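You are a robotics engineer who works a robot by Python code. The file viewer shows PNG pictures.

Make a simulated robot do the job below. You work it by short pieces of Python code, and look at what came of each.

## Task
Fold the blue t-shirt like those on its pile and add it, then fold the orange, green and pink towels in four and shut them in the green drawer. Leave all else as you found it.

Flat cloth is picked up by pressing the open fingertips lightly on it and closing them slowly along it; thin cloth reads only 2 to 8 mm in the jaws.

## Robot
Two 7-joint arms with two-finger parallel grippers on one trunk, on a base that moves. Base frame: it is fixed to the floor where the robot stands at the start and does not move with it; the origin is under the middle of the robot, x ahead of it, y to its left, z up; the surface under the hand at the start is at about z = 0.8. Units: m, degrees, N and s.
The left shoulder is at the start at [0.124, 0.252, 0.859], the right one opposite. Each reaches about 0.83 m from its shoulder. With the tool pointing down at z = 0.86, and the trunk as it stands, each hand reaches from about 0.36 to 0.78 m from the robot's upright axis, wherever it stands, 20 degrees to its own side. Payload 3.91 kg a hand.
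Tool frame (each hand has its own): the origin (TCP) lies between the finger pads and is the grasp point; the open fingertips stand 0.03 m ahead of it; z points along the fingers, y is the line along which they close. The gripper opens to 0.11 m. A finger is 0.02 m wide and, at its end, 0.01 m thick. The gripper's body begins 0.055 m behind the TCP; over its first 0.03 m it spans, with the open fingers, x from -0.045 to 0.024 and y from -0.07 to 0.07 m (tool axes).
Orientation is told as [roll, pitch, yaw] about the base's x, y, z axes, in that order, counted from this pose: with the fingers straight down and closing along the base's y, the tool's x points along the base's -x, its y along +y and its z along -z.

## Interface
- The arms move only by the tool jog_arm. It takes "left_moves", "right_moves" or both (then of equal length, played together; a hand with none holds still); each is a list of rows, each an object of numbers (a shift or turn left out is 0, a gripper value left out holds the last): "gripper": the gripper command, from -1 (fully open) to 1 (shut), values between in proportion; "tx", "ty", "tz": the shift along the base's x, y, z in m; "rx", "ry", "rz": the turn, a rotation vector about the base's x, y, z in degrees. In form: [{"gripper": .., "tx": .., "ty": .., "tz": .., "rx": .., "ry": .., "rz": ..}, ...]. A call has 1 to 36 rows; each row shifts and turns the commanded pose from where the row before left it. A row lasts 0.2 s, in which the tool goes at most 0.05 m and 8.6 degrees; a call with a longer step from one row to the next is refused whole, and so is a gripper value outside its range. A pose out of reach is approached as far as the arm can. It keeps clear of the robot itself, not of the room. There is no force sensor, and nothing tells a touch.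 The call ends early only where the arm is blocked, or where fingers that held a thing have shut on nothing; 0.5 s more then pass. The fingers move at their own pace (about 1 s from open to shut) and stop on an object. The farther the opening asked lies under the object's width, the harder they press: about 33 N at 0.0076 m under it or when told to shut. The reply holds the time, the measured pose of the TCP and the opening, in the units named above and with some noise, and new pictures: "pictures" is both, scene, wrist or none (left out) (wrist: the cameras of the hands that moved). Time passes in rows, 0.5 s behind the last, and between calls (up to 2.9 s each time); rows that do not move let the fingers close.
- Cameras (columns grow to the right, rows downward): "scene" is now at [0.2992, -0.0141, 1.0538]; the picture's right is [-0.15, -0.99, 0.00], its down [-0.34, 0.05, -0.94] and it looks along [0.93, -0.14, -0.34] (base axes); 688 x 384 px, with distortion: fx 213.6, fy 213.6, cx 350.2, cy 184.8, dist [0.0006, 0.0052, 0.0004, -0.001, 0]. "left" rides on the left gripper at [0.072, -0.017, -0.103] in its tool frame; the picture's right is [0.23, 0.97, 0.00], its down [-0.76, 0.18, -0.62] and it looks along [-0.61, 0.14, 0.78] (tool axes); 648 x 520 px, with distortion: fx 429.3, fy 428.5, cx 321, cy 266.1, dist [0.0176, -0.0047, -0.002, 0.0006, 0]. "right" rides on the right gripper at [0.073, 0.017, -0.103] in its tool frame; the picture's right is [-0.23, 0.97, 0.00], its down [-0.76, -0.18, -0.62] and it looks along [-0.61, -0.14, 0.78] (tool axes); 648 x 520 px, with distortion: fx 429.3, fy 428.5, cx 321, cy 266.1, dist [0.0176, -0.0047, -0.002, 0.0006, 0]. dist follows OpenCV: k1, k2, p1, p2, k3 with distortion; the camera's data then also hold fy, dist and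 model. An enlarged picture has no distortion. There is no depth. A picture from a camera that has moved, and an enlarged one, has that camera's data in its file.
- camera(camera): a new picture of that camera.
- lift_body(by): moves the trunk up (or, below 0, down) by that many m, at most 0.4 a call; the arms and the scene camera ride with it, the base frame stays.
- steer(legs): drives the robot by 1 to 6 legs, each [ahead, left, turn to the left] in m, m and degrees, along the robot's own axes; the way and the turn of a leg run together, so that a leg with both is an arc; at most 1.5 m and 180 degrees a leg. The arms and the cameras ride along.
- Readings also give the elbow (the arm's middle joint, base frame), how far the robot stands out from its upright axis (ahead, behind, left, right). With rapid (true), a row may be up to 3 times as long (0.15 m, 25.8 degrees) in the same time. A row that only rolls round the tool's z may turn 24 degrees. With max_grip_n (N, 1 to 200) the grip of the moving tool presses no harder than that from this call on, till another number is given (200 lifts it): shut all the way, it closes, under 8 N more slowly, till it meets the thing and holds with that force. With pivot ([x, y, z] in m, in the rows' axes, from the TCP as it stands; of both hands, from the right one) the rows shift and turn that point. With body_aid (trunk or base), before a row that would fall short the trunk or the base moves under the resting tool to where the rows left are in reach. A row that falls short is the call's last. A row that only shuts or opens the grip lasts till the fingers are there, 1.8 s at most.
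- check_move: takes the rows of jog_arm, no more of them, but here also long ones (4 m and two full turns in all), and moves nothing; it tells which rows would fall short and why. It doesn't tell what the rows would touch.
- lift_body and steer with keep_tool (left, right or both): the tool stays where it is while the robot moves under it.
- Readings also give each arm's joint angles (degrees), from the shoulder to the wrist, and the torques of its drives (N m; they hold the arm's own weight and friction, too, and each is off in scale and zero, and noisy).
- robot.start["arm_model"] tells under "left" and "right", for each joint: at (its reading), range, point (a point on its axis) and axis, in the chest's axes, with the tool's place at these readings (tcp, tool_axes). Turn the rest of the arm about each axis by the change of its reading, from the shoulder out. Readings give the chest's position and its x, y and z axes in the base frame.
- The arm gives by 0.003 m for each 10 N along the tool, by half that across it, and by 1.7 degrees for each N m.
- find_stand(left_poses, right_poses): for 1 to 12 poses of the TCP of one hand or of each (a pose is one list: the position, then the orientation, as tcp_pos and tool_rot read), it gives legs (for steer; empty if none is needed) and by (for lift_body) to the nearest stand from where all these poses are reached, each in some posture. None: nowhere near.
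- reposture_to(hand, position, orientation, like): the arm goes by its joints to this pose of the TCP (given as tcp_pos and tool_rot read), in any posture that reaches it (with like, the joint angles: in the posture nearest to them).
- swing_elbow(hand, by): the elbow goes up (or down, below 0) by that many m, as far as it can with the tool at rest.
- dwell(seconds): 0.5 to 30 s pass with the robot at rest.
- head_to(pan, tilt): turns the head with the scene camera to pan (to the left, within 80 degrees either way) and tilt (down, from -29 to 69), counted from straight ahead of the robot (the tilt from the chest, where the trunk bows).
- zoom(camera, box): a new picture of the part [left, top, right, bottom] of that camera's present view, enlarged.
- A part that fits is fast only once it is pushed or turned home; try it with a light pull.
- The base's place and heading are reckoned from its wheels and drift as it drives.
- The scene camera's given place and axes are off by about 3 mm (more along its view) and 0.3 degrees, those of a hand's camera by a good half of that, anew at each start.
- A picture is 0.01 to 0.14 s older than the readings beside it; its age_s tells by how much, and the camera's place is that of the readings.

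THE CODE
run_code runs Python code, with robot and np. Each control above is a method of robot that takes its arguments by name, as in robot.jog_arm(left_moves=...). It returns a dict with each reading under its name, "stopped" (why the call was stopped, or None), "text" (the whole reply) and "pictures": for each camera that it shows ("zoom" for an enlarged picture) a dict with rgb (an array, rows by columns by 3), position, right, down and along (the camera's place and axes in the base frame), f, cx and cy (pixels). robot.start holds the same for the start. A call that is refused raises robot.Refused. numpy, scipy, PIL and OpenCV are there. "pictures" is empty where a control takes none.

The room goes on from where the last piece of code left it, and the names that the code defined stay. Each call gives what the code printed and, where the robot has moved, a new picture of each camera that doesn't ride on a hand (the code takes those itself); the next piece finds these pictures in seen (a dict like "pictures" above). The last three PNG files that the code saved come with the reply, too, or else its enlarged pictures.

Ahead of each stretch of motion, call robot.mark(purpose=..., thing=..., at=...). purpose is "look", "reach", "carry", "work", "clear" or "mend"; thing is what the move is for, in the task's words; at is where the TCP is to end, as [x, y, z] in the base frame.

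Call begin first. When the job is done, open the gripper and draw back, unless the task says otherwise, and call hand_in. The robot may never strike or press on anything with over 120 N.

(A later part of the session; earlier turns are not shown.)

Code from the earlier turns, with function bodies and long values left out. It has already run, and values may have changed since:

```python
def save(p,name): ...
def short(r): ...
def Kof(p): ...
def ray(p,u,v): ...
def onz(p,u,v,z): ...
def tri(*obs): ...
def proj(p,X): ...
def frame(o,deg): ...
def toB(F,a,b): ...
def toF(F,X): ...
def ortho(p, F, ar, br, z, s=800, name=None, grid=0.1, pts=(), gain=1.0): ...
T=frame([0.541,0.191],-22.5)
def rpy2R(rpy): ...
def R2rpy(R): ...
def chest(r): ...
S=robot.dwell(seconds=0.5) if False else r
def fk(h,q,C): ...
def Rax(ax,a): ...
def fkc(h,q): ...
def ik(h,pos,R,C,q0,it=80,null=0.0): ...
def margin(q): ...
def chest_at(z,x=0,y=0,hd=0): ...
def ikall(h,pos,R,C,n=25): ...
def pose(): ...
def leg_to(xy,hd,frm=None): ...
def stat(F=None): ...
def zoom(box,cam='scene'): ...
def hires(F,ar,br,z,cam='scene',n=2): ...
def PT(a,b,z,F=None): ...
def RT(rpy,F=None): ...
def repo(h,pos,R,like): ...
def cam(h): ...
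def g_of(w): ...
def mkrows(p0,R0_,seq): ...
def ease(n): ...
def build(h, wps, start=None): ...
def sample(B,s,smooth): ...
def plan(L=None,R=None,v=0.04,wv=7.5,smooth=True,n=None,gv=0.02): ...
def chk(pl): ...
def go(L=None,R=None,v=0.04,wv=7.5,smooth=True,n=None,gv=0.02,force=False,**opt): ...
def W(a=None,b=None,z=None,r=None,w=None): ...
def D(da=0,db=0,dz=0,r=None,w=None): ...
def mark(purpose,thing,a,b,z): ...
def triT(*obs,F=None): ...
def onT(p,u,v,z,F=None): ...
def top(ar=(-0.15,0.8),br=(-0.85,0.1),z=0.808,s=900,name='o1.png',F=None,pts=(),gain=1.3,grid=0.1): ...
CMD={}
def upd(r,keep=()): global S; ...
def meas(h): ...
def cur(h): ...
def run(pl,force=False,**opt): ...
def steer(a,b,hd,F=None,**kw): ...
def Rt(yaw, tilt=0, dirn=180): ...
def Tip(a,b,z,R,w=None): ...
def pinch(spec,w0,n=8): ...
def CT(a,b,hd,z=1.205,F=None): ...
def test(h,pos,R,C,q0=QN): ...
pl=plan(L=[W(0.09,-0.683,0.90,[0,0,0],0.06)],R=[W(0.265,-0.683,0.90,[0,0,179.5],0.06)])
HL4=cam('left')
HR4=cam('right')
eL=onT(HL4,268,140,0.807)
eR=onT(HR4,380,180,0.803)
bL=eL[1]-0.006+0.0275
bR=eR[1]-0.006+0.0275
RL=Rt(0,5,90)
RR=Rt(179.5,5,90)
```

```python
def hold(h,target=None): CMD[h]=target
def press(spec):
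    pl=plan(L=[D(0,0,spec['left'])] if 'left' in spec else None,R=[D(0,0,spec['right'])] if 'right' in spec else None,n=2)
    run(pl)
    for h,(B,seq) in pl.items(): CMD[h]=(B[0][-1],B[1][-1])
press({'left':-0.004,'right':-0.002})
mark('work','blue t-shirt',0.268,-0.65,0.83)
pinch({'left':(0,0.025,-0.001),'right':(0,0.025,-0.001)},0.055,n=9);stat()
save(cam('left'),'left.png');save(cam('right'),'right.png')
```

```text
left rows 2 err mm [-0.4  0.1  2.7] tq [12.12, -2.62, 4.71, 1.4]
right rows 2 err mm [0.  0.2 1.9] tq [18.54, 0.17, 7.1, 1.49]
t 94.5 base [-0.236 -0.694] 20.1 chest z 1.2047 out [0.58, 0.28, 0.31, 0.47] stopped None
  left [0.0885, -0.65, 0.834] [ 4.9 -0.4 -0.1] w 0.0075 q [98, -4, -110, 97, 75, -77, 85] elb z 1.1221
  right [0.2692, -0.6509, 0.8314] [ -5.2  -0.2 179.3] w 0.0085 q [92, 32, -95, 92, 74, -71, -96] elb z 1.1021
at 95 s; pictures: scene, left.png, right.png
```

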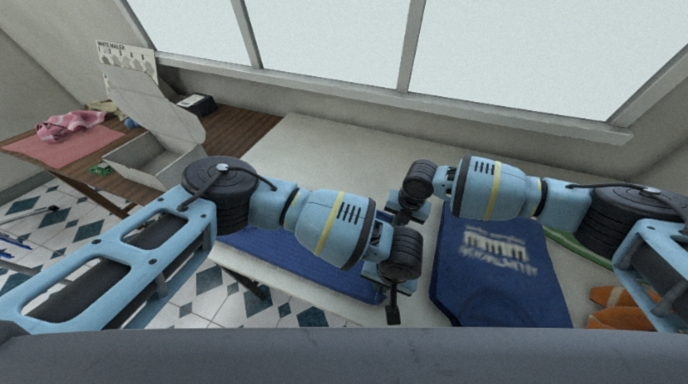

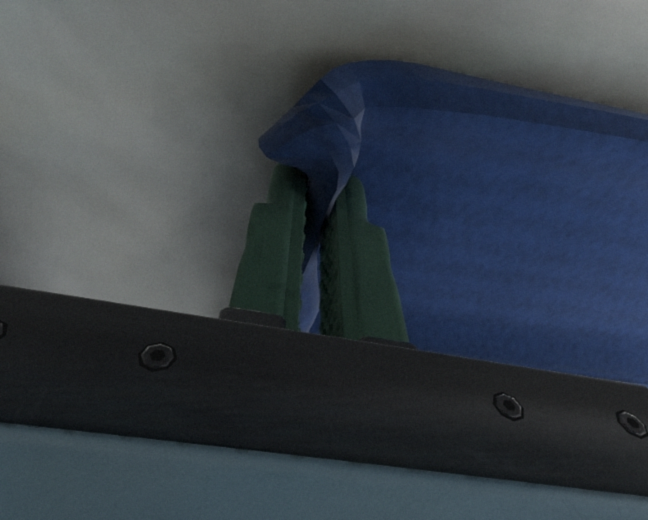

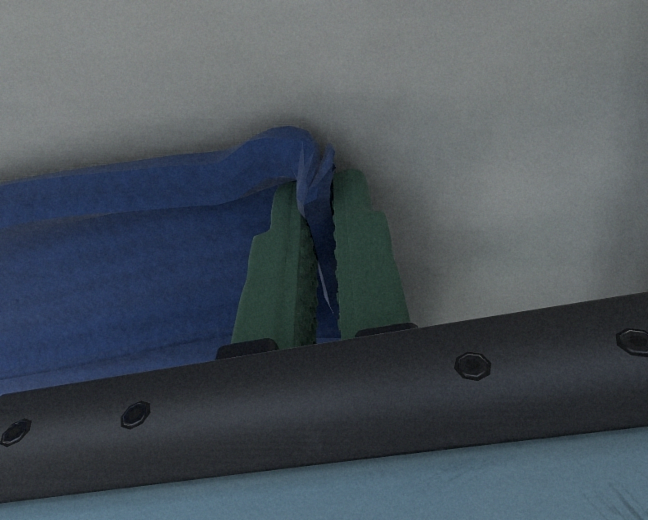

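```python
mark('work','blue t-shirt',0.268,-0.105,0.87)
RL=Rt(0);RR=Rt(179.5)
go(L=[Tip(0.088,-0.635,0.87,RL),Tip(0.088,-0.575,0.965,RL)],R=[Tip(0.269,-0.635,0.867,RR),Tip(0.269,-0.575,0.962,RR)],v=0.03);stat()
save(cam('left'),'left.png');save(cam('right'),'right.png')
```

```text
left rows 8 err mm [-0.1  0.1  0.4] tq [16.63, -1.03, 6.76, -0.26]
right rows 8 err mm [-0.   0.2 -0.7] tq [24.93, 0.14, 9.94, 1.04]
t 96.6 base [-0.236 -0.694] 20.1 chest z 1.2042 out [0.61, 0.28, 0.36, 0.4] stopped None
  left [0.0879, -0.5749, 0.9954] [ 0.5  0.3 -0.2] w 0.0075 q [113, 14, -95, 115, 91, -85, 80] elb z 1.2152
  right [0.269, -0.5748, 0.9913] [  0.2   0.  179.5] w 0.0072 q [107, 19, -89, 86, 87, -90, -93] elb z 1.1829
at 97 s; pictures: scene, left.png, right.png
```

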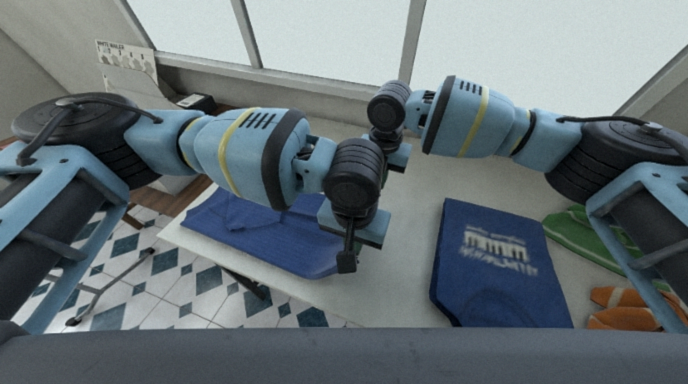

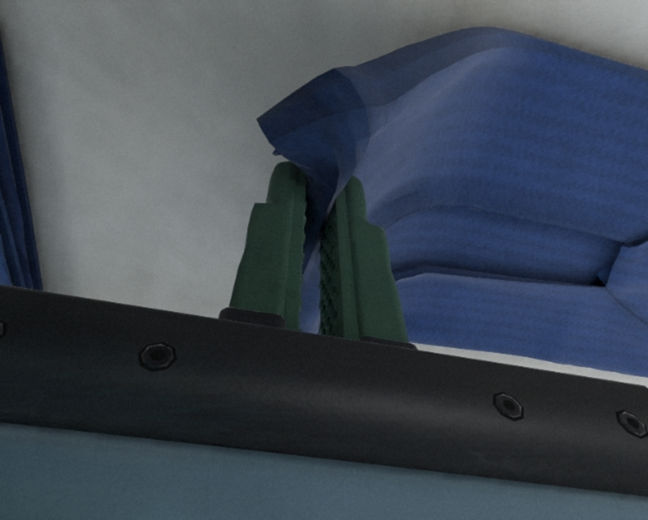

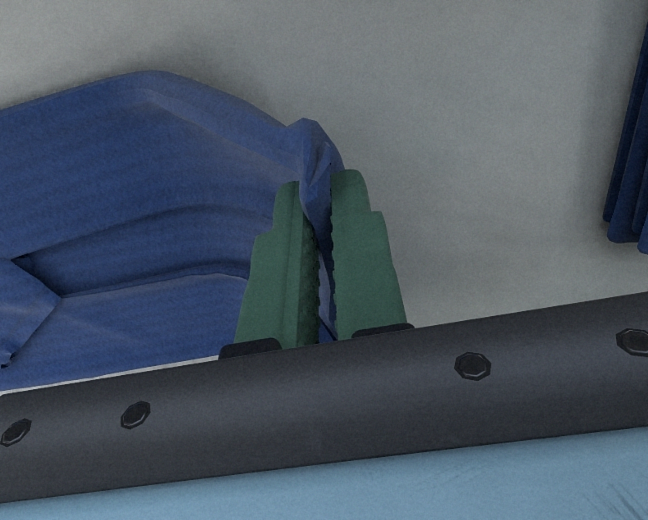

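```python
p=seen['scene'];c1=onT(p,75,322,0.03);c2=onT(p,152,250,0.03);c3=onT(p,55,208,0.03);print(c1,c2,c3)
assert min(c1[1],c2[1])>0.2
bp=toF(T,pose()[0])
steer(bp[0],bp[1]+0.385,S['robot x, y, heading'][2]-T['deg']);stat()
save(cam('left'),'left.png');save(cam('right'),'right.png');_=top(ar=(-0.05,0.6),br=(-0.7,0.1),name='o2.png')
```

```text
[-0.375  0.805] [0.046 0.808] [0.047 1.794]
t 101.1 base [-0.244 -0.313] 20.2 chest z 1.2044 out [0.61, 0.28, 0.37, 0.4] stopped None
  left [0.0828, -0.1918, 0.9949] [ 0.   0.1 -0.3] w 0.0075 q [113, 14, -95, 115, 91, -85, 80] elb z 1.2141
  right [0.2633, -0.192, 0.9911] [  0.2   0.  179.4] w 0.0072 q [107, 19, -89, 86, 87, -90, -93] elb z 1.183
at 102 s; pictures: scene, left.png, right.png, o2.png
```

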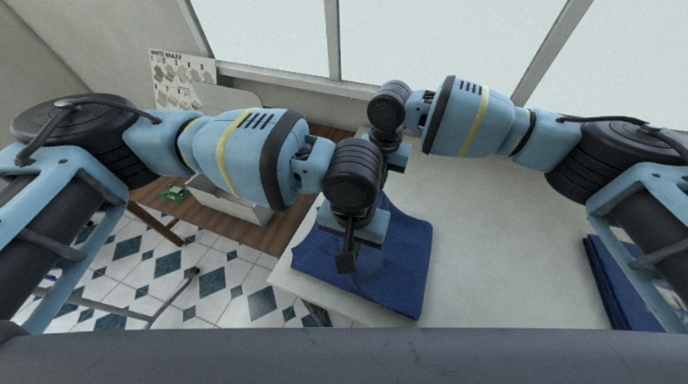

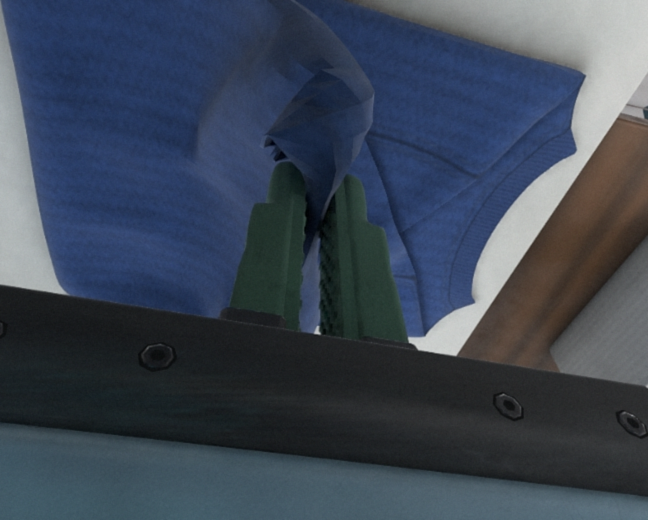

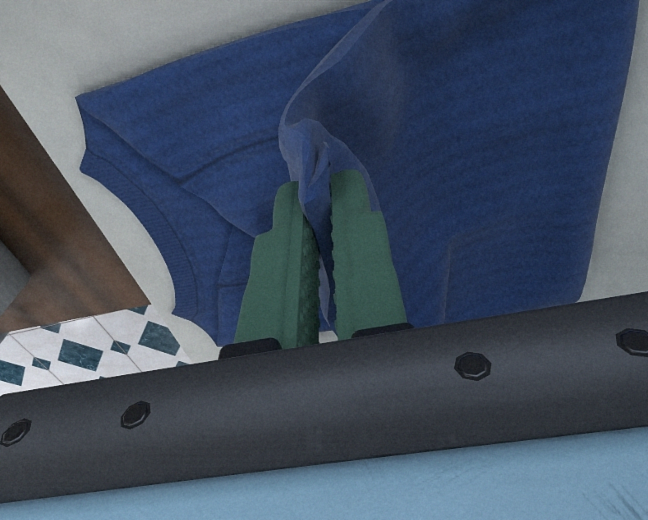

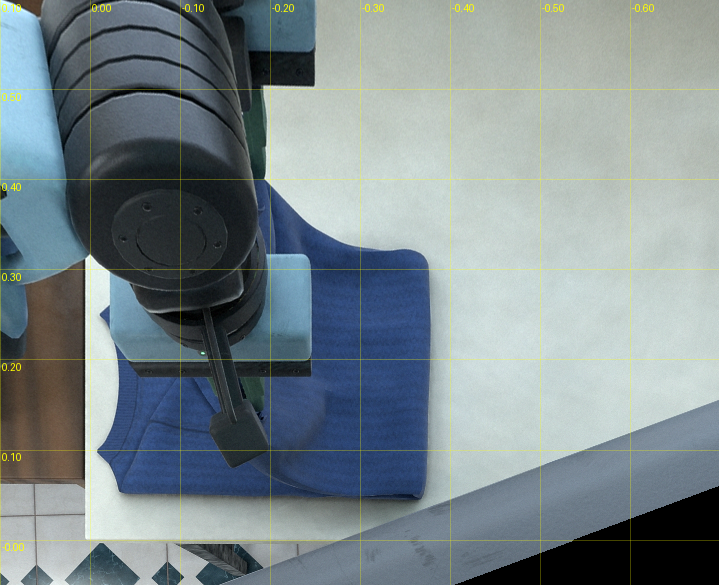

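```python
go(L=[Tip(0.087,-0.135,0.905,RL),Tip(0.088,-0.096,0.838,RL)],R=[Tip(0.267,-0.135,0.902,RR),Tip(0.268,-0.096,0.835,RR)],v=0.025);stat()
HL4=cam('left');HR4=cam('right');save(HL4,'left.png');save(HR4,'right.png');_=top(ar=(-0.05,0.5),br=(-0.6,0.1),name='o2.png')
```

```text
left rows 8 err mm [-0.6 -0.8  0.1] tq [15.82, -1.02, 6.2, 1.8]
right rows 8 err mm [-0.5 -1.5  0.3] tq [25.75, -1.1, 7.44, 1.97]
t 103.7 base [-0.244 -0.313] 20.2 chest z 1.2036 out [0.65, 0.28, 0.45, 0.31] stopped None
  left [0.0874, -0.0968, 0.8681] [-0.1  0.1  0.1] w 0.0075 q [102, 28, -106, 113, 76, -74, 68] elb z 1.147
  right [0.2675, -0.0975, 0.8653] [  0.    0.1 179.5] w 0.0072 q [96, -2, -93, 54, 80, -80, -102] elb z 1.114
at 105 s; pictures: scene, left.png, right.png, o2.png
```

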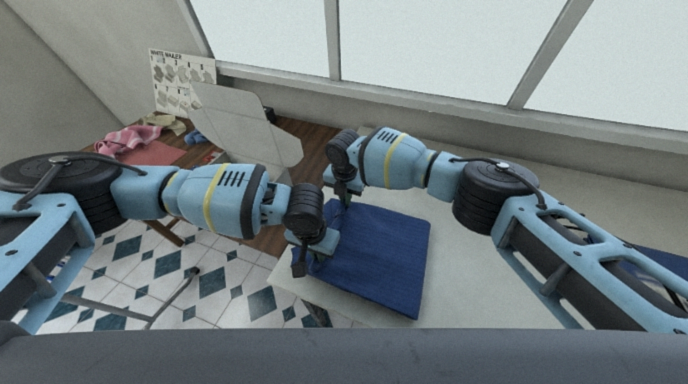

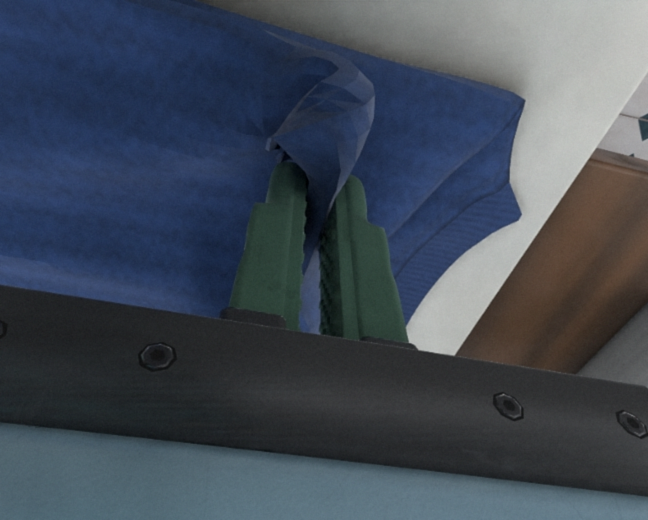

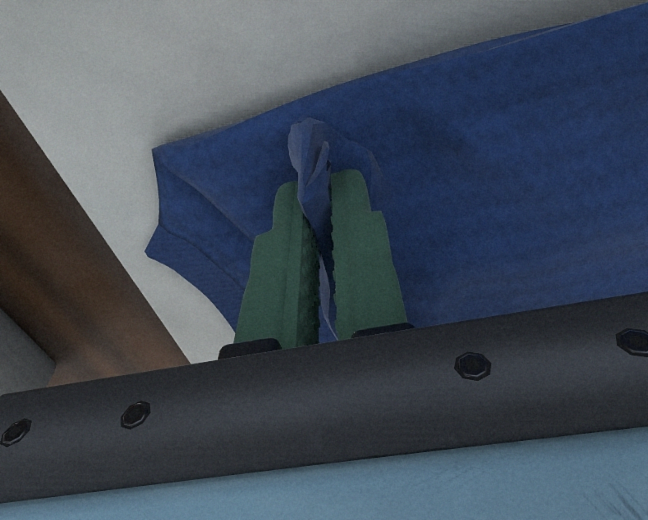

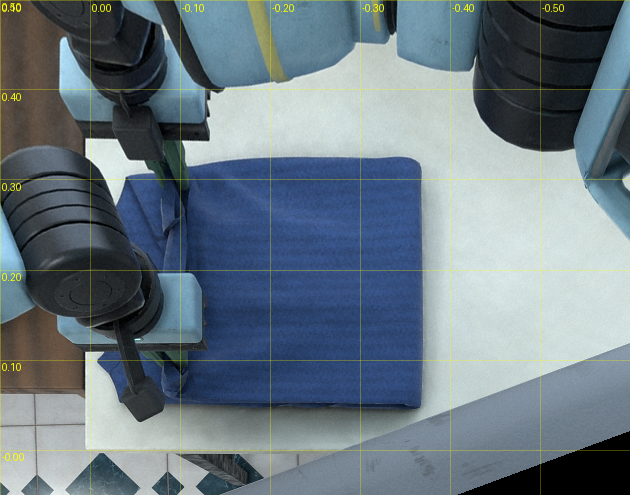

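```python
mark('work','blue t-shirt',0.268,-0.01,0.85)
go(L=[Tip(0.087,-0.090,0.836,RL),Tip(0.087,-0.090,0.836,RL,0.06),Tip(0.085,-0.092,0.824,RL,0.07)],R=[Tip(0.268,-0.090,0.833,RR),Tip(0.268,-0.090,0.833,RR,0.06),Tip(0.268,-0.092,0.821,RR,0.07)],v=0.015,gv=0.018,smooth=False)
go(L=[Tip(0.085,-0.008,0.822,RL),Tip(0.08,-0.01,0.86,RL),Tip(0.075,-0.05,0.865,RL)],R=[Tip(0.268,-0.008,0.819,RR),Tip(0.27,-0.01,0.857,RR),Tip(0.275,-0.05,0.862,RR)],v=0.022);stat()
HL4=cam('left');HR4=cam('right');save(HL4,'left.png');save(HR4,'right.png');_=top(ar=(-0.05,0.5),br=(-0.6,0.1),name='o2.png')
```

```text
left rows 6 err mm [ 0.4 -0.9 -0.5] tq [16.63, -0.21, 6.41, 2.23]
right rows 6 err mm [ 0.1 -0.4 -0.1] tq [25.71, -2.1, 7.12, 1.4]
NOT RUN: right hand would fall short: row 3, 4, 5 (row 3: the arm would meet the robot's body; short by 0.008 m and 0.0 degrees; another posture of the arm reaches the last pose; with body_aid the robot looks for a place from which the rows are in reach)
Traceback (most recent call last):
  File "code46", line 4, in <module>
    go(L=[Tip(0.085,-0.008,0.822,RL),Tip(0.08,-0.01,0.86,RL),Tip(0.075,-0.05,0.865,RL)],R=[Tip(0.268,-0.008,0.819,RR),Tip(0.27,-0.01,0.857,RR),Tip(0.275,-0.05,0.862,RR)],v=0.022);stat()
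    ~~^^^^^^^^^^^^^^^^^^^^^^^^^^^^^^^^^^^^^^^^^^^^^^^^^^^^^^^^^^^^^^^^^^^^^^^^^^^^^^^^^^^^^^^^^^^^^^^^^^^^^^^^^^^^^^^^^^^^^^^^^^^^^^^^^^^^^^^^^^^^^^^^^^^^^^^^^^^^^^^^^^^^^^^^^^^^
  File "code19", line 68, in go
    return run(plan(L,R,v,wv,smooth,n,gv),force,**opt)
  File "code26", line 12, in run
    print('NOT RUN:',t);raise RuntimeError('short')
                        ^^^^^^^^^^^^^^^^^^^^^^^^^^^
RuntimeError: short
at 113 s; pictures: scene
```

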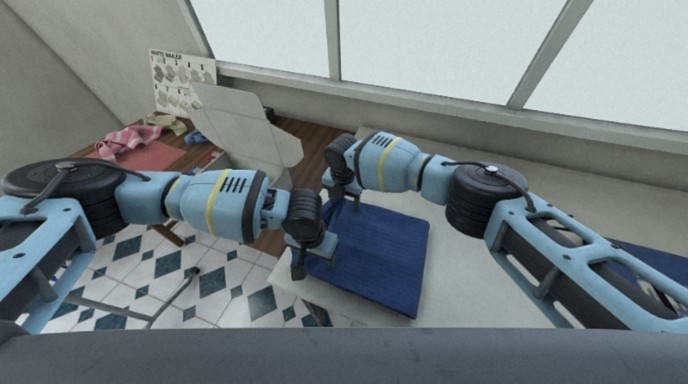

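```python
steer(-0.25,-0.20,20,keep_tool='both');stat()
go(L=[Tip(0.085,-0.008,0.822,RL),Tip(0.08,-0.01,0.86,RL),Tip(0.075,-0.05,0.865,RL)],R=[Tip(0.268,-0.008,0.819,RR),Tip(0.27,-0.01,0.857,RR),Tip(0.275,-0.05,0.862,RR)],v=0.022);stat()
HL4=cam('left');HR4=cam('right');save(HL4,'left.png');save(HR4,'right.png');_=top(ar=(-0.05,0.5),br=(-0.6,0.1),name='o2.png')
```

```text
t 116.6 base [-0.249 -0.197] 19.8 chest z 1.2041 out [0.62, 0.28, 0.35, 0.4] stopped None
  left [0.086, -0.0919, 0.8539] [ 0.   0.  -0.1] w 0.0696 q [99, 10, -106, 106, 74, -76, 79] elb z 1.1251
  right [0.2696, -0.0913, 0.8509] [  0.1  -0.1 179.3] w 0.0702 q [96, 18, -96, 78, 79, -77, -97] elb z 1.1142
left rows 9 err mm [0.  0.1 0.1] tq [16.2, -0.88, 6.54, 1.5]
right rows 9 err mm [-0.2 -0.6  0.2] tq [24.93, -1.34, 9.29, 1.31]
t 119.0 base [-0.249 -0.197] 19.8 chest z 1.2038 out [0.64, 0.28, 0.39, 0.36] stopped None
  left [0.075, -0.0499, 0.8951] [ 0.   0.1 -0.1] w 0.0696 q [104, 18, -104, 114, 78, -78, 78] elb z 1.153
  right [0.2748, -0.0506, 0.8922] [  0.    0.1 179.2] w 0.0702 q [99, 12, -93, 72, 82, -81, -98] elb z 1.1329
at 119 s; pictures: scene, left.png, right.png, o2.png
```

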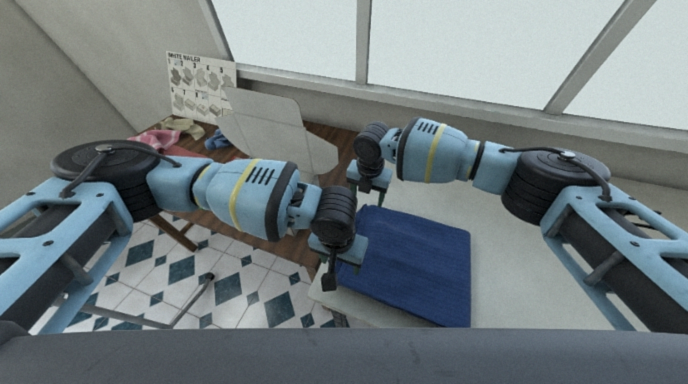

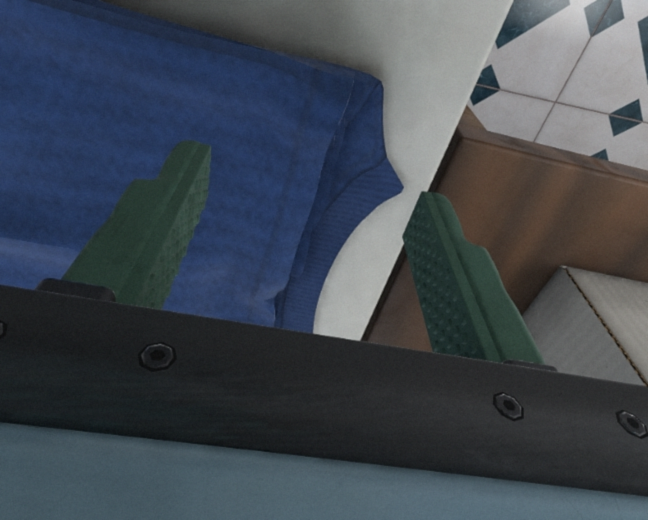

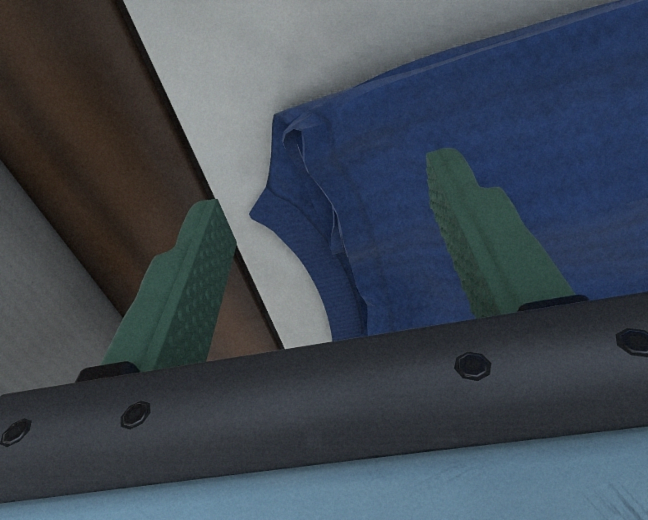

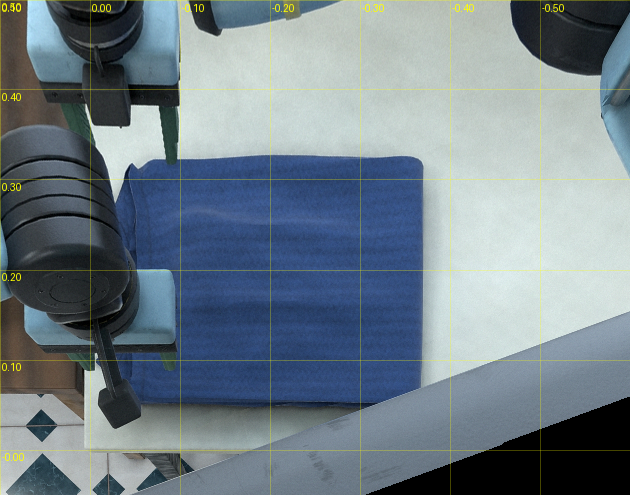

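```python
print('L shoulder',onT(HL4,382,82,0.81),'neck',onT(HL4,403,188,0.806),'mid',onT(HL4,386,155,0.806),'hem',onT(HL4,338,130,0.82),onT(HL4,356,74,0.82),'table edge',onT(HL4,450,140,0.801))
print('R shoulder',onT(HR4,274,114,0.806),'neck',onT(HR4,249,215,0.803),'mid',onT(HR4,268,180,0.803),'hem',onT(HR4,305,160,0.817),'table edge',onT(HR4,200,160,0.798))
ortho([HL4],T,(0,0.2),(-0.15,0.05),0.81,s=2500,name='a.png',gain=1.8,grid=0.02)
_=ortho([HR4],T,(0.16,0.36),(-0.15,0.05),0.807,s=2500,name='b.png',gain=1.8,grid=0.02)
```

```text
L shoulder [ 0.047 -0.03 ] neck [ 0.093 -0.003] mid [ 0.078 -0.017] hem [ 0.067 -0.044] [ 0.044 -0.043] table edge [0.066 0.011]
R shoulder [ 0.288 -0.033] neck [ 0.24  -0.004] mid [ 0.257 -0.02 ] hem [ 0.269 -0.043] table edge [0.273 0.01 ]
at 119 s; pictures: a.png, b.png
```

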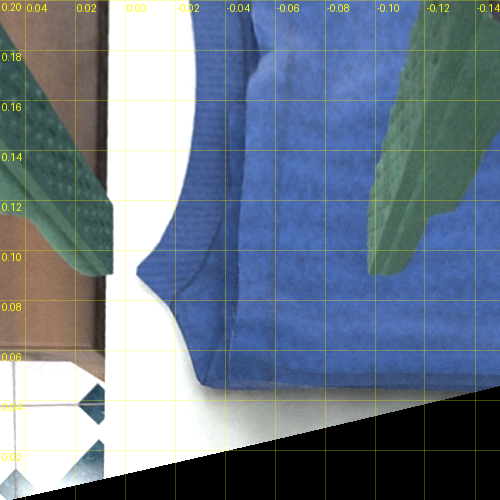

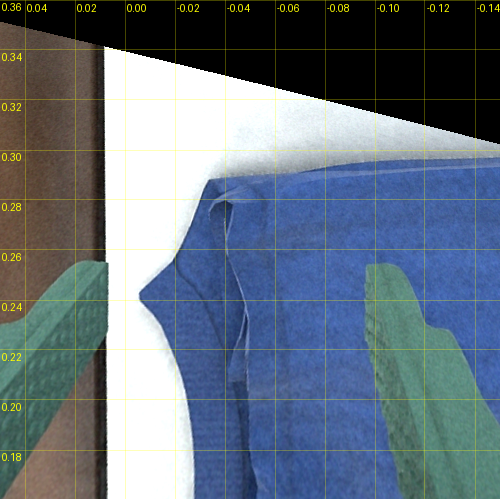

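```python
def scoop_pose(I,yaw,dirn,w,th):
    # I: inner pad edge (a,b,z); fingers lean toward dirn (into the cloth)
    R=Rt(yaw,th,dirn);d=np.radians(dirn);t=np.radians(th)
    u=np.array([-np.cos(d)*np.cos(t),-np.sin(d)*np.cos(t),-np.sin(t)])
    c=np.array(I)+u*w/2
    return Tip(c[0],c[1],c[2],R,w)
IL=np.array([0.069,-0.081,0.8005+0.0125]);IR=np.array([0.268,-0.083,0.7975+0.0125])
up=np.array([0,0,0.02]);dn=np.array([0,0,-0.0025])
mark('reach','blue t-shirt',0.268,-0.045,0.833)
pl=plan(L=[scoop_pose(IL+up,0,-90,0.07,9),scoop_pose(IL+dn,0,-90,0.07,9)],R=[scoop_pose(IR+up,179.5,-90,0.07,9),scoop_pose(IR+dn,179.5,-90,0.07,9)],v=0.014)
def runhold(pl,**k):
    r=run(pl,**k)
    if not r['stopped']:
        for h,(B,seq) in pl.items(): CMD[h]=(B[0][-1],B[1][-1])
    return r
runhold(pl);stat()
save(cam('left'),'left.png');save(cam('right'),'right.png')
```

```text
left rows 6 err mm [-0.1 -0.4  2.7] tq [13.55, -1.88, 4.54, 2.11]
right rows 6 err mm [-0.  -0.4  3.6] tq [20.06, -1.17, 6.13, 1.54]
t 120.5 base [-0.249 -0.197] 19.8 chest z 1.2039 out [0.64, 0.28, 0.43, 0.31] stopped None
  left [0.0689, -0.0422, 0.8374] [-8.6 -0.4 -0.1] w 0.0696 q [96, 24, -106, 112, 72, -67, 72] elb z 1.113
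  right [0.268, -0.0441, 0.8353] [  8.7   0.2 179.6] w 0.0698 q [95, 3, -97, 58, 79, -84, -102] elb z 1.1051
at 121 s; pictures: scene, left.png, right.png
```

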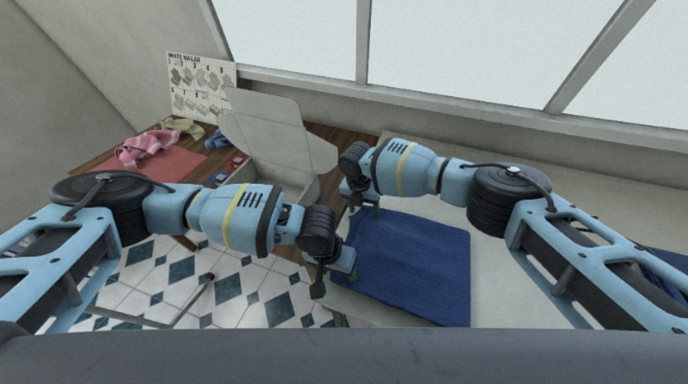

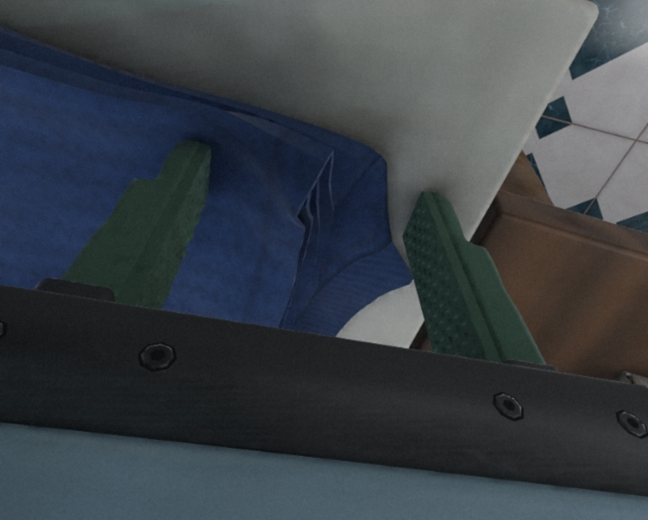

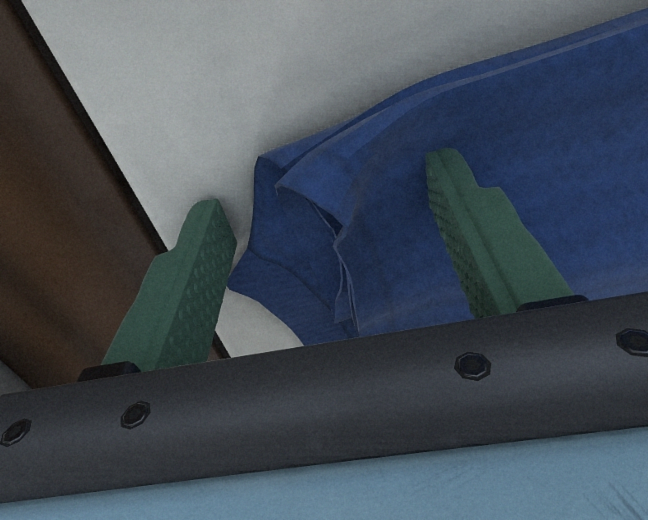

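```python
def scoop_seq(I,yaw,dirn,w0,h,wend=0.012,cap=16):
    out=[]
    for w in np.linspace(w0,wend,5)[1:]:
        th=min(cap,np.degrees(np.arcsin(min(0.9,h/(w+0.01)))))
        out.append(scoop_pose(I,yaw,dirn,w,th))
    last=dict(out[-1]);last['w']=0.0
    return out+[last]
mark('work','blue t-shirt',0.268,-0.07,0.835)
pl=plan(L=scoop_seq(IL+dn,0,-90,0.07,0.0125),R=scoop_seq(IR+dn,179.5,-90,0.07,0.0125),gv=0.006,smooth=False)
runhold(pl);stat()
save(cam('left'),'left.png');save(cam('right'),'right.png')
```

```text
left rows 13 err mm [-0.4 -0.7  1.7] tq [13.86, -1.27, 4.61, 2.31]
right rows 13 err mm [-0.5  1.2  3.3] tq [21.52, -0.78, 5.43, 0.07]
t 123.4 base [-0.249 -0.197] 19.8 chest z 1.2035 out [0.64, 0.28, 0.43, 0.31] stopped None
  left [0.0686, -0.0677, 0.8394] [-16.1  -0.5  -0.1] w 0.0088 q [93, 24, -104, 112, 73, -62, 70] elb z 1.0991
  right [0.2675, -0.0678, 0.838] [ 16.1  -0.2 180. ] w 0.0088 q [95, 3, -99, 58, 79, -90, -102] elb z 1.1079
at 124 s; pictures: scene, left.png, right.png
```

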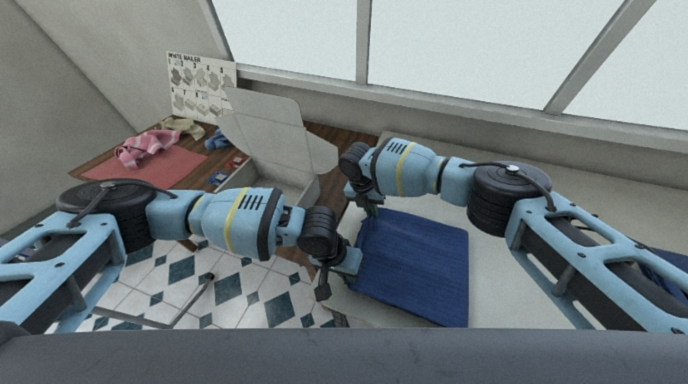

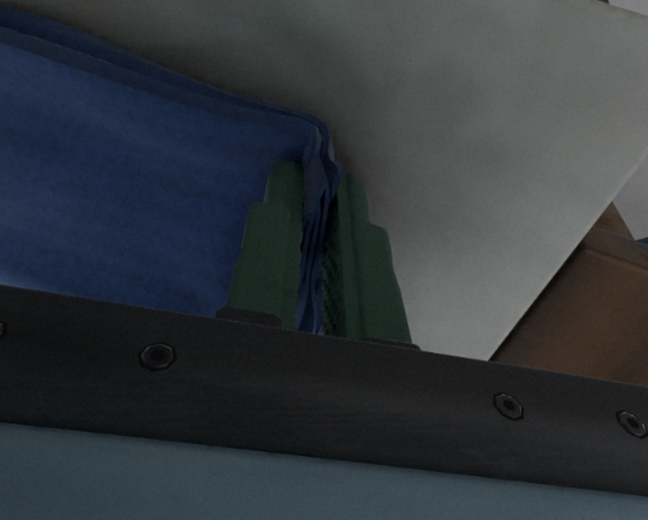

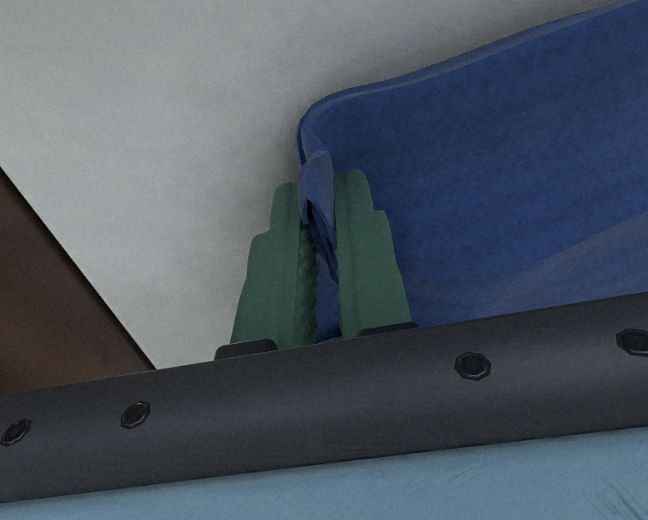

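```python
def pairW(ca,cb,z,ang,tilt=0,half=0.0995,tdir=None,dzL=0.0015):
    # ang: direction from left to right hand (deg, table axes); fingers lean toward ang+90 (the shirt's front)
    e=np.array([np.cos(np.radians(ang)),np.sin(np.radians(ang))])
    td=ang+90 if tdir is None else tdir
    return (Tip(ca-half*e[0],cb-half*e[1],z+dzL,Rt(ang,tilt,td)),Tip(ca+half*e[0],cb+half*e[1],z-dzL,Rt(ang+179.8,tilt,td)))
def gopair(ws,**k): return go(L=[w[0] for w in ws],R=[w[1] for w in ws],**k)
def planpair(ws,**k): return plan(L=[w[0] for w in ws],R=[w[1] for w in ws],**k)
mark('carry','blue t-shirt',0.125,-1.0,0.88)
ws=[pairW(0.168,-0.085,0.87,0,-16),pairW(0.168,-0.14,0.99,0,-8),pairW(0.168,-0.20,1.09,0,0)]
gopair(ws,v=0.035);stat()
save(cam('left'),'left.png');save(cam('right'),'right.png')
```

```text
left rows 11 err mm [-0.2  0.1  0.3] tq [15.38, 1.15, 7.25, -1.71]
right rows 11 err mm [-0.4  0.3  0.2] tq [22.93, -0.79, 10.24, -0.97]
t 126.9 base [-0.249 -0.197] 19.8 chest z 1.2049 out [0.58, 0.28, 0.31, 0.5] stopped None
  left [0.0683, -0.1999, 1.1218] [-0.1 -0.2  0.3] w 0.0085 q [125, -5, -82, 100, 106, -93, 88] elb z 1.2861
  right [0.2671, -0.1997, 1.1187] [   0.    -0.2 -179.8] w 0.0079 q [117, 38, -81, 99, 98, -102, -97] elb z 1.2381
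at 127 s; pictures: scene, left.png, right.png
```

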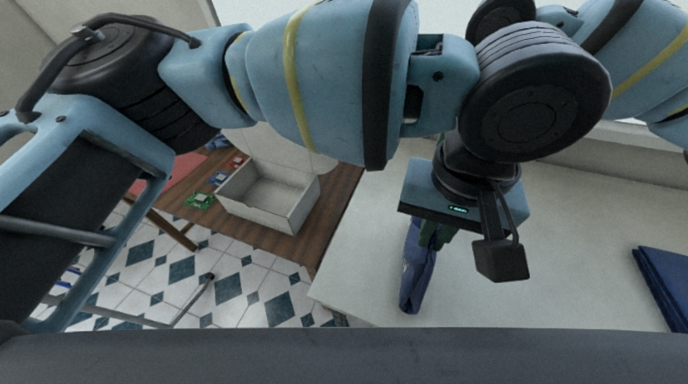

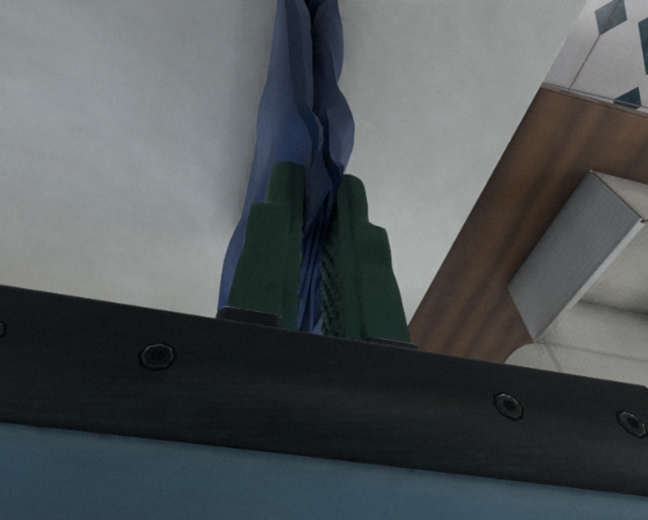

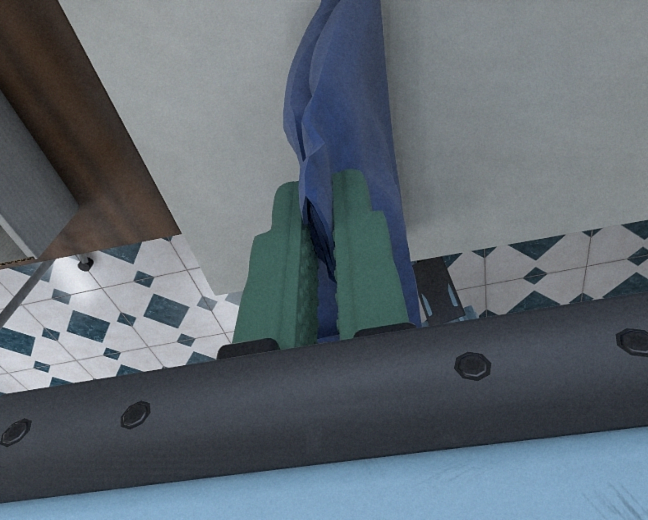

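```python
ws=[pairW(0.23,-0.16,1.15,-25,12),pairW(0.30,-0.11,1.185,-70,35)]
pl=planpair(ws,v=0.035,wv=6);print(chk(pl));run(pl);stat()
steer(-0.35,-0.74,0);stat()
save(cam('left'),'left.png');save(cam('right'),'right.png');save(zoom([260,110,560,280]),'a.png')
```

```text
every row is in reach
left rows 15 err mm [ 0.9  0.1 -0.8] tq [17.88, 0.75, 6.53, -2.4]
right rows 15 err mm [0.7 0.3 0. ] tq [20.46, -0.4, 9.43, -1.48]
t 131.8 base [-0.249 -0.197] 19.8 chest z 1.2037 out [0.56, 0.28, 0.35, 0.54] stopped None
  left [0.2507, -0.0223, 1.2103] [ 35.2  -0.1 -70. ] w 0.0082 q [135, 12, -90, 93, 80, -88, -9] elb z 1.335
  right [0.3186, -0.2091, 1.2081] [-35.    0.  109.5] w 0.0078 q [125, 45, -78, 111, 76, -92, -26] elb z 1.2679
t 137.3 base [-0.35 -0.74] -0.2 chest z 1.2038 out [0.56, 0.28, 0.35, 0.54] stopped None
  left [0.1825, -0.7443, 1.2104] [ 35.1   0.3 -90.5] w 0.0082 q [135, 12, -90, 93, 80, -88, -10] elb z 1.3349
  right [0.1818, -0.9431, 1.2075] [-35.1   0.   89.5] w 0.0078 q [124, 45, -78, 111, 75, -92, -26] elb z 1.2669
at 138 s; pictures: scene, left.png, right.png, a.png
```

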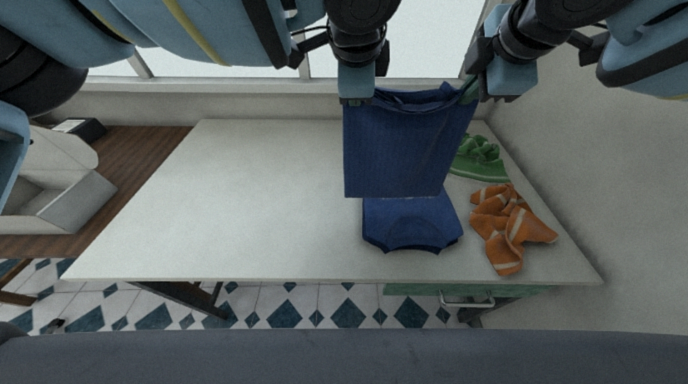

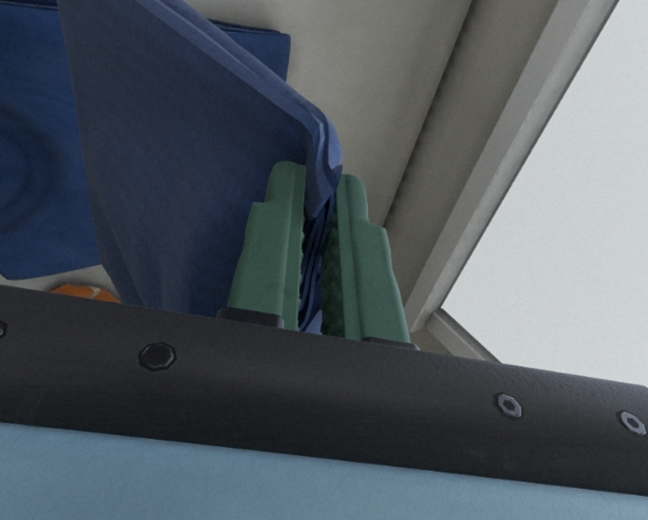

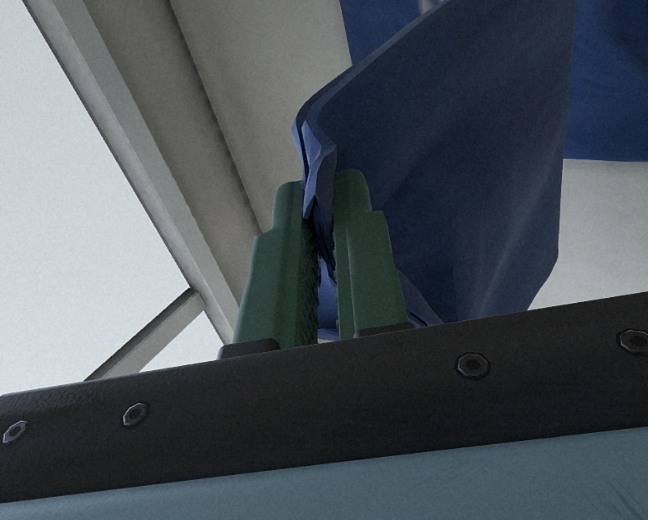

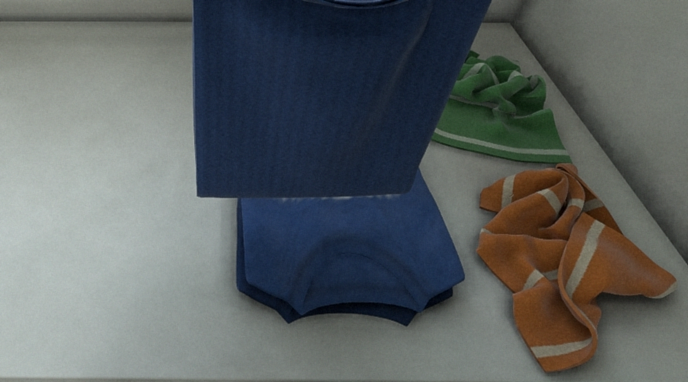

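```python
HL4=cam('left');HR4=cam('right');za=zoom([260,110,560,280])
print('pile sh',onT(za,247,261,0.845),onT(za,465,281,0.845),'neck',onT(za,301,312,0.845),onT(za,425,311,0.845))
print('pile far right corner',onT(HL4,290,35,0.845),onT(HL4,290,35,0.84))
print('bottom L',triT((za,197,197),(HR4,558,260)),'bottom R',triT((za,412,194),(HL4,103,266)))
p=cam('scene');print('table corners',onT(p,59,279,0.803),onT(p,604,282,0.803),onT(p,203,119,0.803),onT(p,485,121,0.803))
_=ortho([p,za],T,(-0.05,0.6),(-1.4,-0.6),0.845,s=1000,name='o2.png',gain=1.4)
```

```text
pile sh [ 0.131 -0.785] [ 0.102 -1.05 ] neck [ 0.062 -0.844] [ 0.064 -0.989]
pile far right corner [ 0.404 -0.773] [ 0.407 -0.774]
bottom L ([0.1639, -0.7238, 0.9308], [0.0017, 0.0017]) bottom R ([0.178, -0.9826, 0.9197], [0.0009, 0.0009])
table corners [ 0.007 -0.002] [-0.005 -1.381] [ 0.767 -0.01 ] [ 0.748 -1.403]
at 138 s; pictures: o2.png
```

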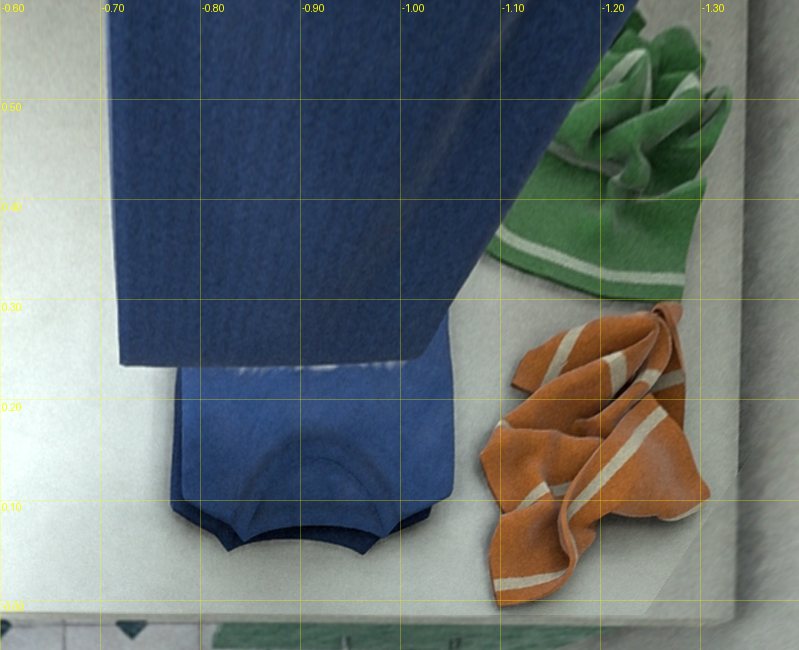

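```python
cb=-0.906
def lay(t0=55,t1=60):
    return [pairW(0.33,cb+0.02,1.17,-90,45),pairW(0.425,cb,1.125,-90,t0)],[pairW(0.37,cb,1.09,-90,t0),pairW(0.265,cb,1.02,-90,t0),pairW(0.175,cb,0.935,-90,t1),pairW(0.13,cb,0.893,-90,t1)]
for t0 in (55,62,70):
    A,B=lay(t0);print(t0,chk(planpair(A+B)))
```

```text
55 every row is in reach
62 every row is in reach
70 every row is in reach
at 138 s; pictures: scene
```

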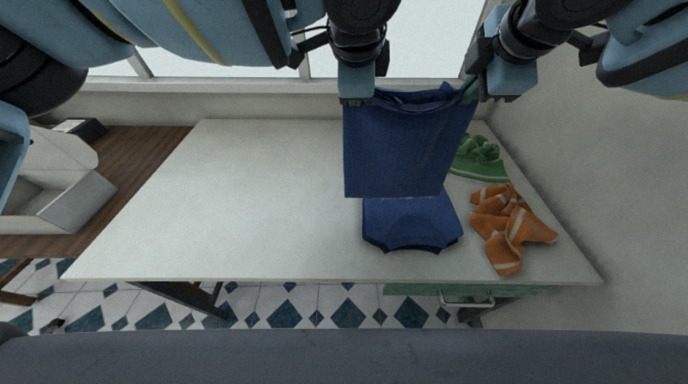

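```python
A,B=lay(55)
gopair(A,v=0.035);stat()
HL4=cam('left');HR4=cam('right');za=zoom([300,90,520,270]);save(HL4,'left.png');save(HR4,'right.png');save(za,'a.png')
```

```text
NOT RUN: left hand would fall short: row 8 (row 8: the arm would meet the robot's body; short by 0.005 m and 1.0 degrees; the last pose is in reach with the trunk moved by -0.05 m; with body_aid the robot looks for a place from which the rows are in reach)
Traceback (most recent call last):
  File "code55", line 3, in <module>
    gopair(A,v=0.035);stat()
    ~~~~~~^^^^^^^^^^^
  File "code51", line 7, in gopair
    def gopair(ws,**k): return go(L=[w[0] for w in ws],R=[w[1] for w in ws],**k)
                               ~~^^^^^^^^^^^^^^^^^^^^^^^^^^^^^^^^^^^^^^^^^^^^^^^
  File "code19", line 68, in go
    return run(plan(L,R,v,wv,smooth,n,gv),force,**opt)
  File "code26", line 12, in run
    print('NOT RUN:',t);raise RuntimeError('short')
                        ^^^^^^^^^^^^^^^^^^^^^^^^^^^
RuntimeError: short
at 138 s; pictures: scene
```

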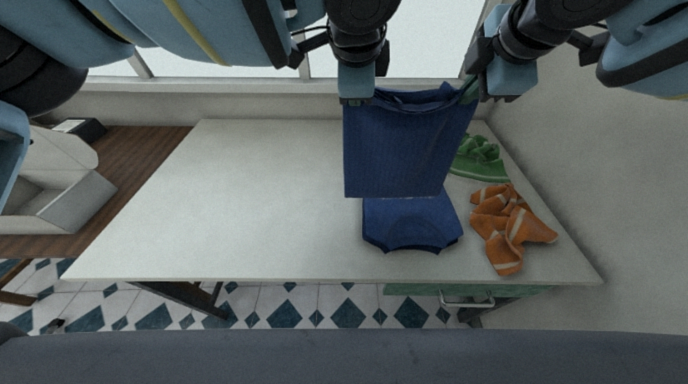

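```python
for t0 in (62,66,70):
    A,B=lay(t0,62);t=chk(planpair(A,v=0.035));print(t0,t)
    if 'short' not in t: break
gopair(A,v=0.035);stat()
HL4=cam('left');HR4=cam('right');za=zoom([300,90,520,270]);save(HL4,'left.png');save(HR4,'right.png');save(za,'a.png')
```

```text
62 every row is in reach
left rows 8 err mm [ 0.   0.  -0.8] tq [22.85, 1.49, 3.62, -2.2]
right rows 8 err mm [-0.   0.1  0. ] tq [26.52, 0.21, 10.59, 0.96]
t 140.4 base [-0.35  -0.741] -0.2 chest z 1.2045 out [0.78, 0.28, 0.32, 0.51] stopped None
  left [0.3986, -0.8065, 1.1398] [ 62.   -0.2 -90.1] w 0.0082 q [118, -12, -103, 40, 49, -54, -18] elb z 1.2371
  right [0.3985, -1.0054, 1.1376] [-61.7  -0.1  90. ] w 0.0077 q [108, 39, -82, 78, 42, -51, -36] elb z 1.195
at 141 s; pictures: scene, left.png, right.png, a.png
```

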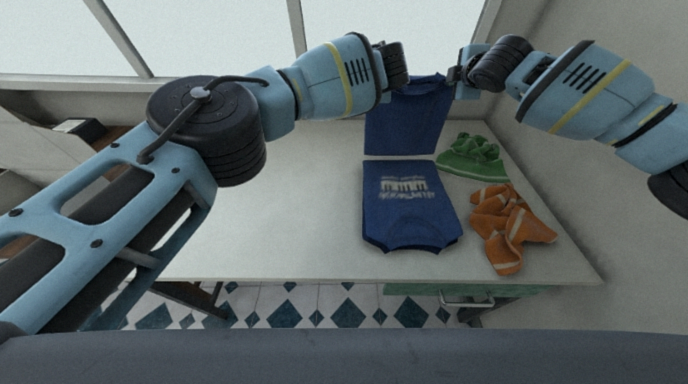

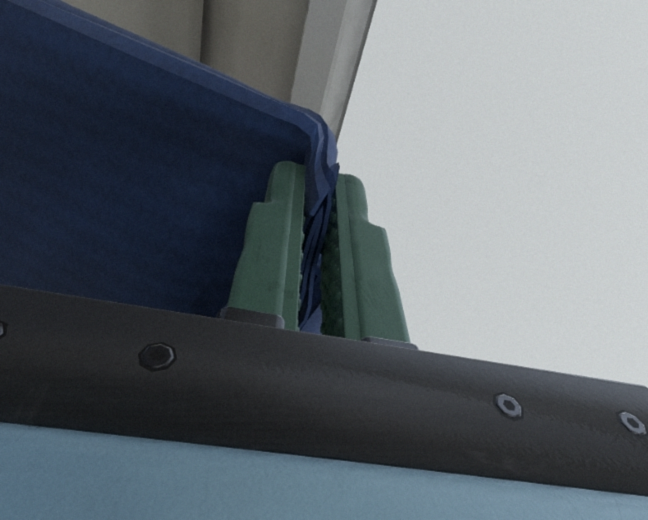

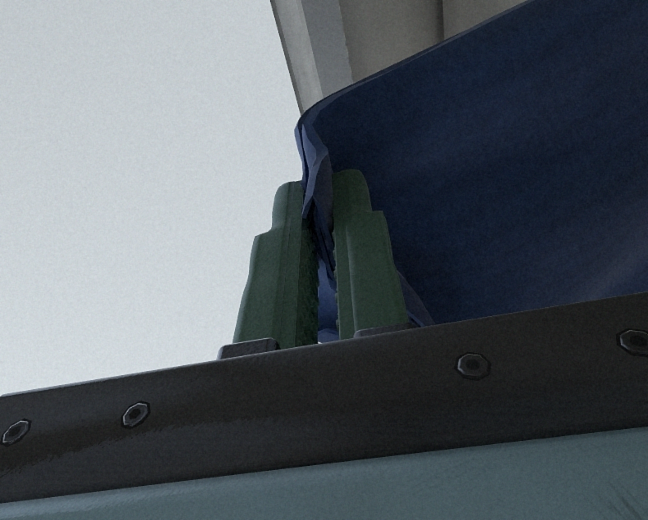

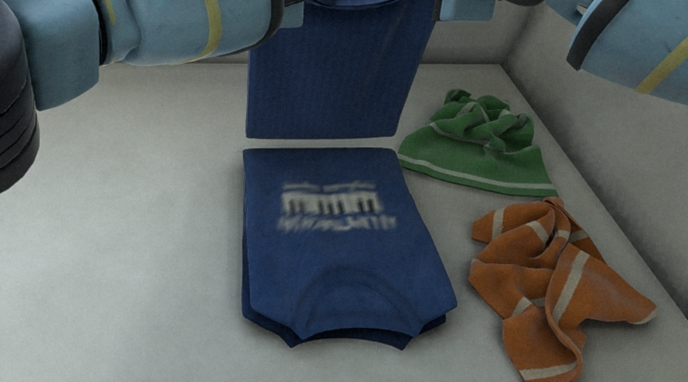

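```python
B=[pairW(0.413,cb,1.103,-90,62),pairW(0.36,cb,1.075,-90,62),pairW(0.265,cb,1.015,-90,62)]
gopair(B,v=0.025);stat()
HL4=cam('left');HR4=cam('right');za=zoom([300,90,520,270]);save(HL4,'left.png');save(HR4,'right.png');save(za,'a.png')
```

```text
left rows 9 err mm [-0.4  0.3  1.3] tq [18.57, 0.23, 6.39, -1.81]
right rows 9 err mm [-0.2 -0.   0. ] tq [18.44, 1.3, 10.28, 1.5]
t 143.9 base [-0.35  -0.741] -0.2 chest z 1.2044 out [0.62, 0.28, 0.32, 0.59] stopped None
  left [0.2382, -0.8062, 1.0319] [ 62.    0.1 -89.9] w 0.0082 q [118, -1, -112, 89, 34, -78, 19] elb z 1.2319
  right [0.2383, -1.0055, 1.0276] [-62.3  -0.3  89.8] w 0.0077 q [93, 58, -85, 118, 18, -62, -11] elb z 1.1418
at 144 s; pictures: scene, left.png, right.png, a.png
```

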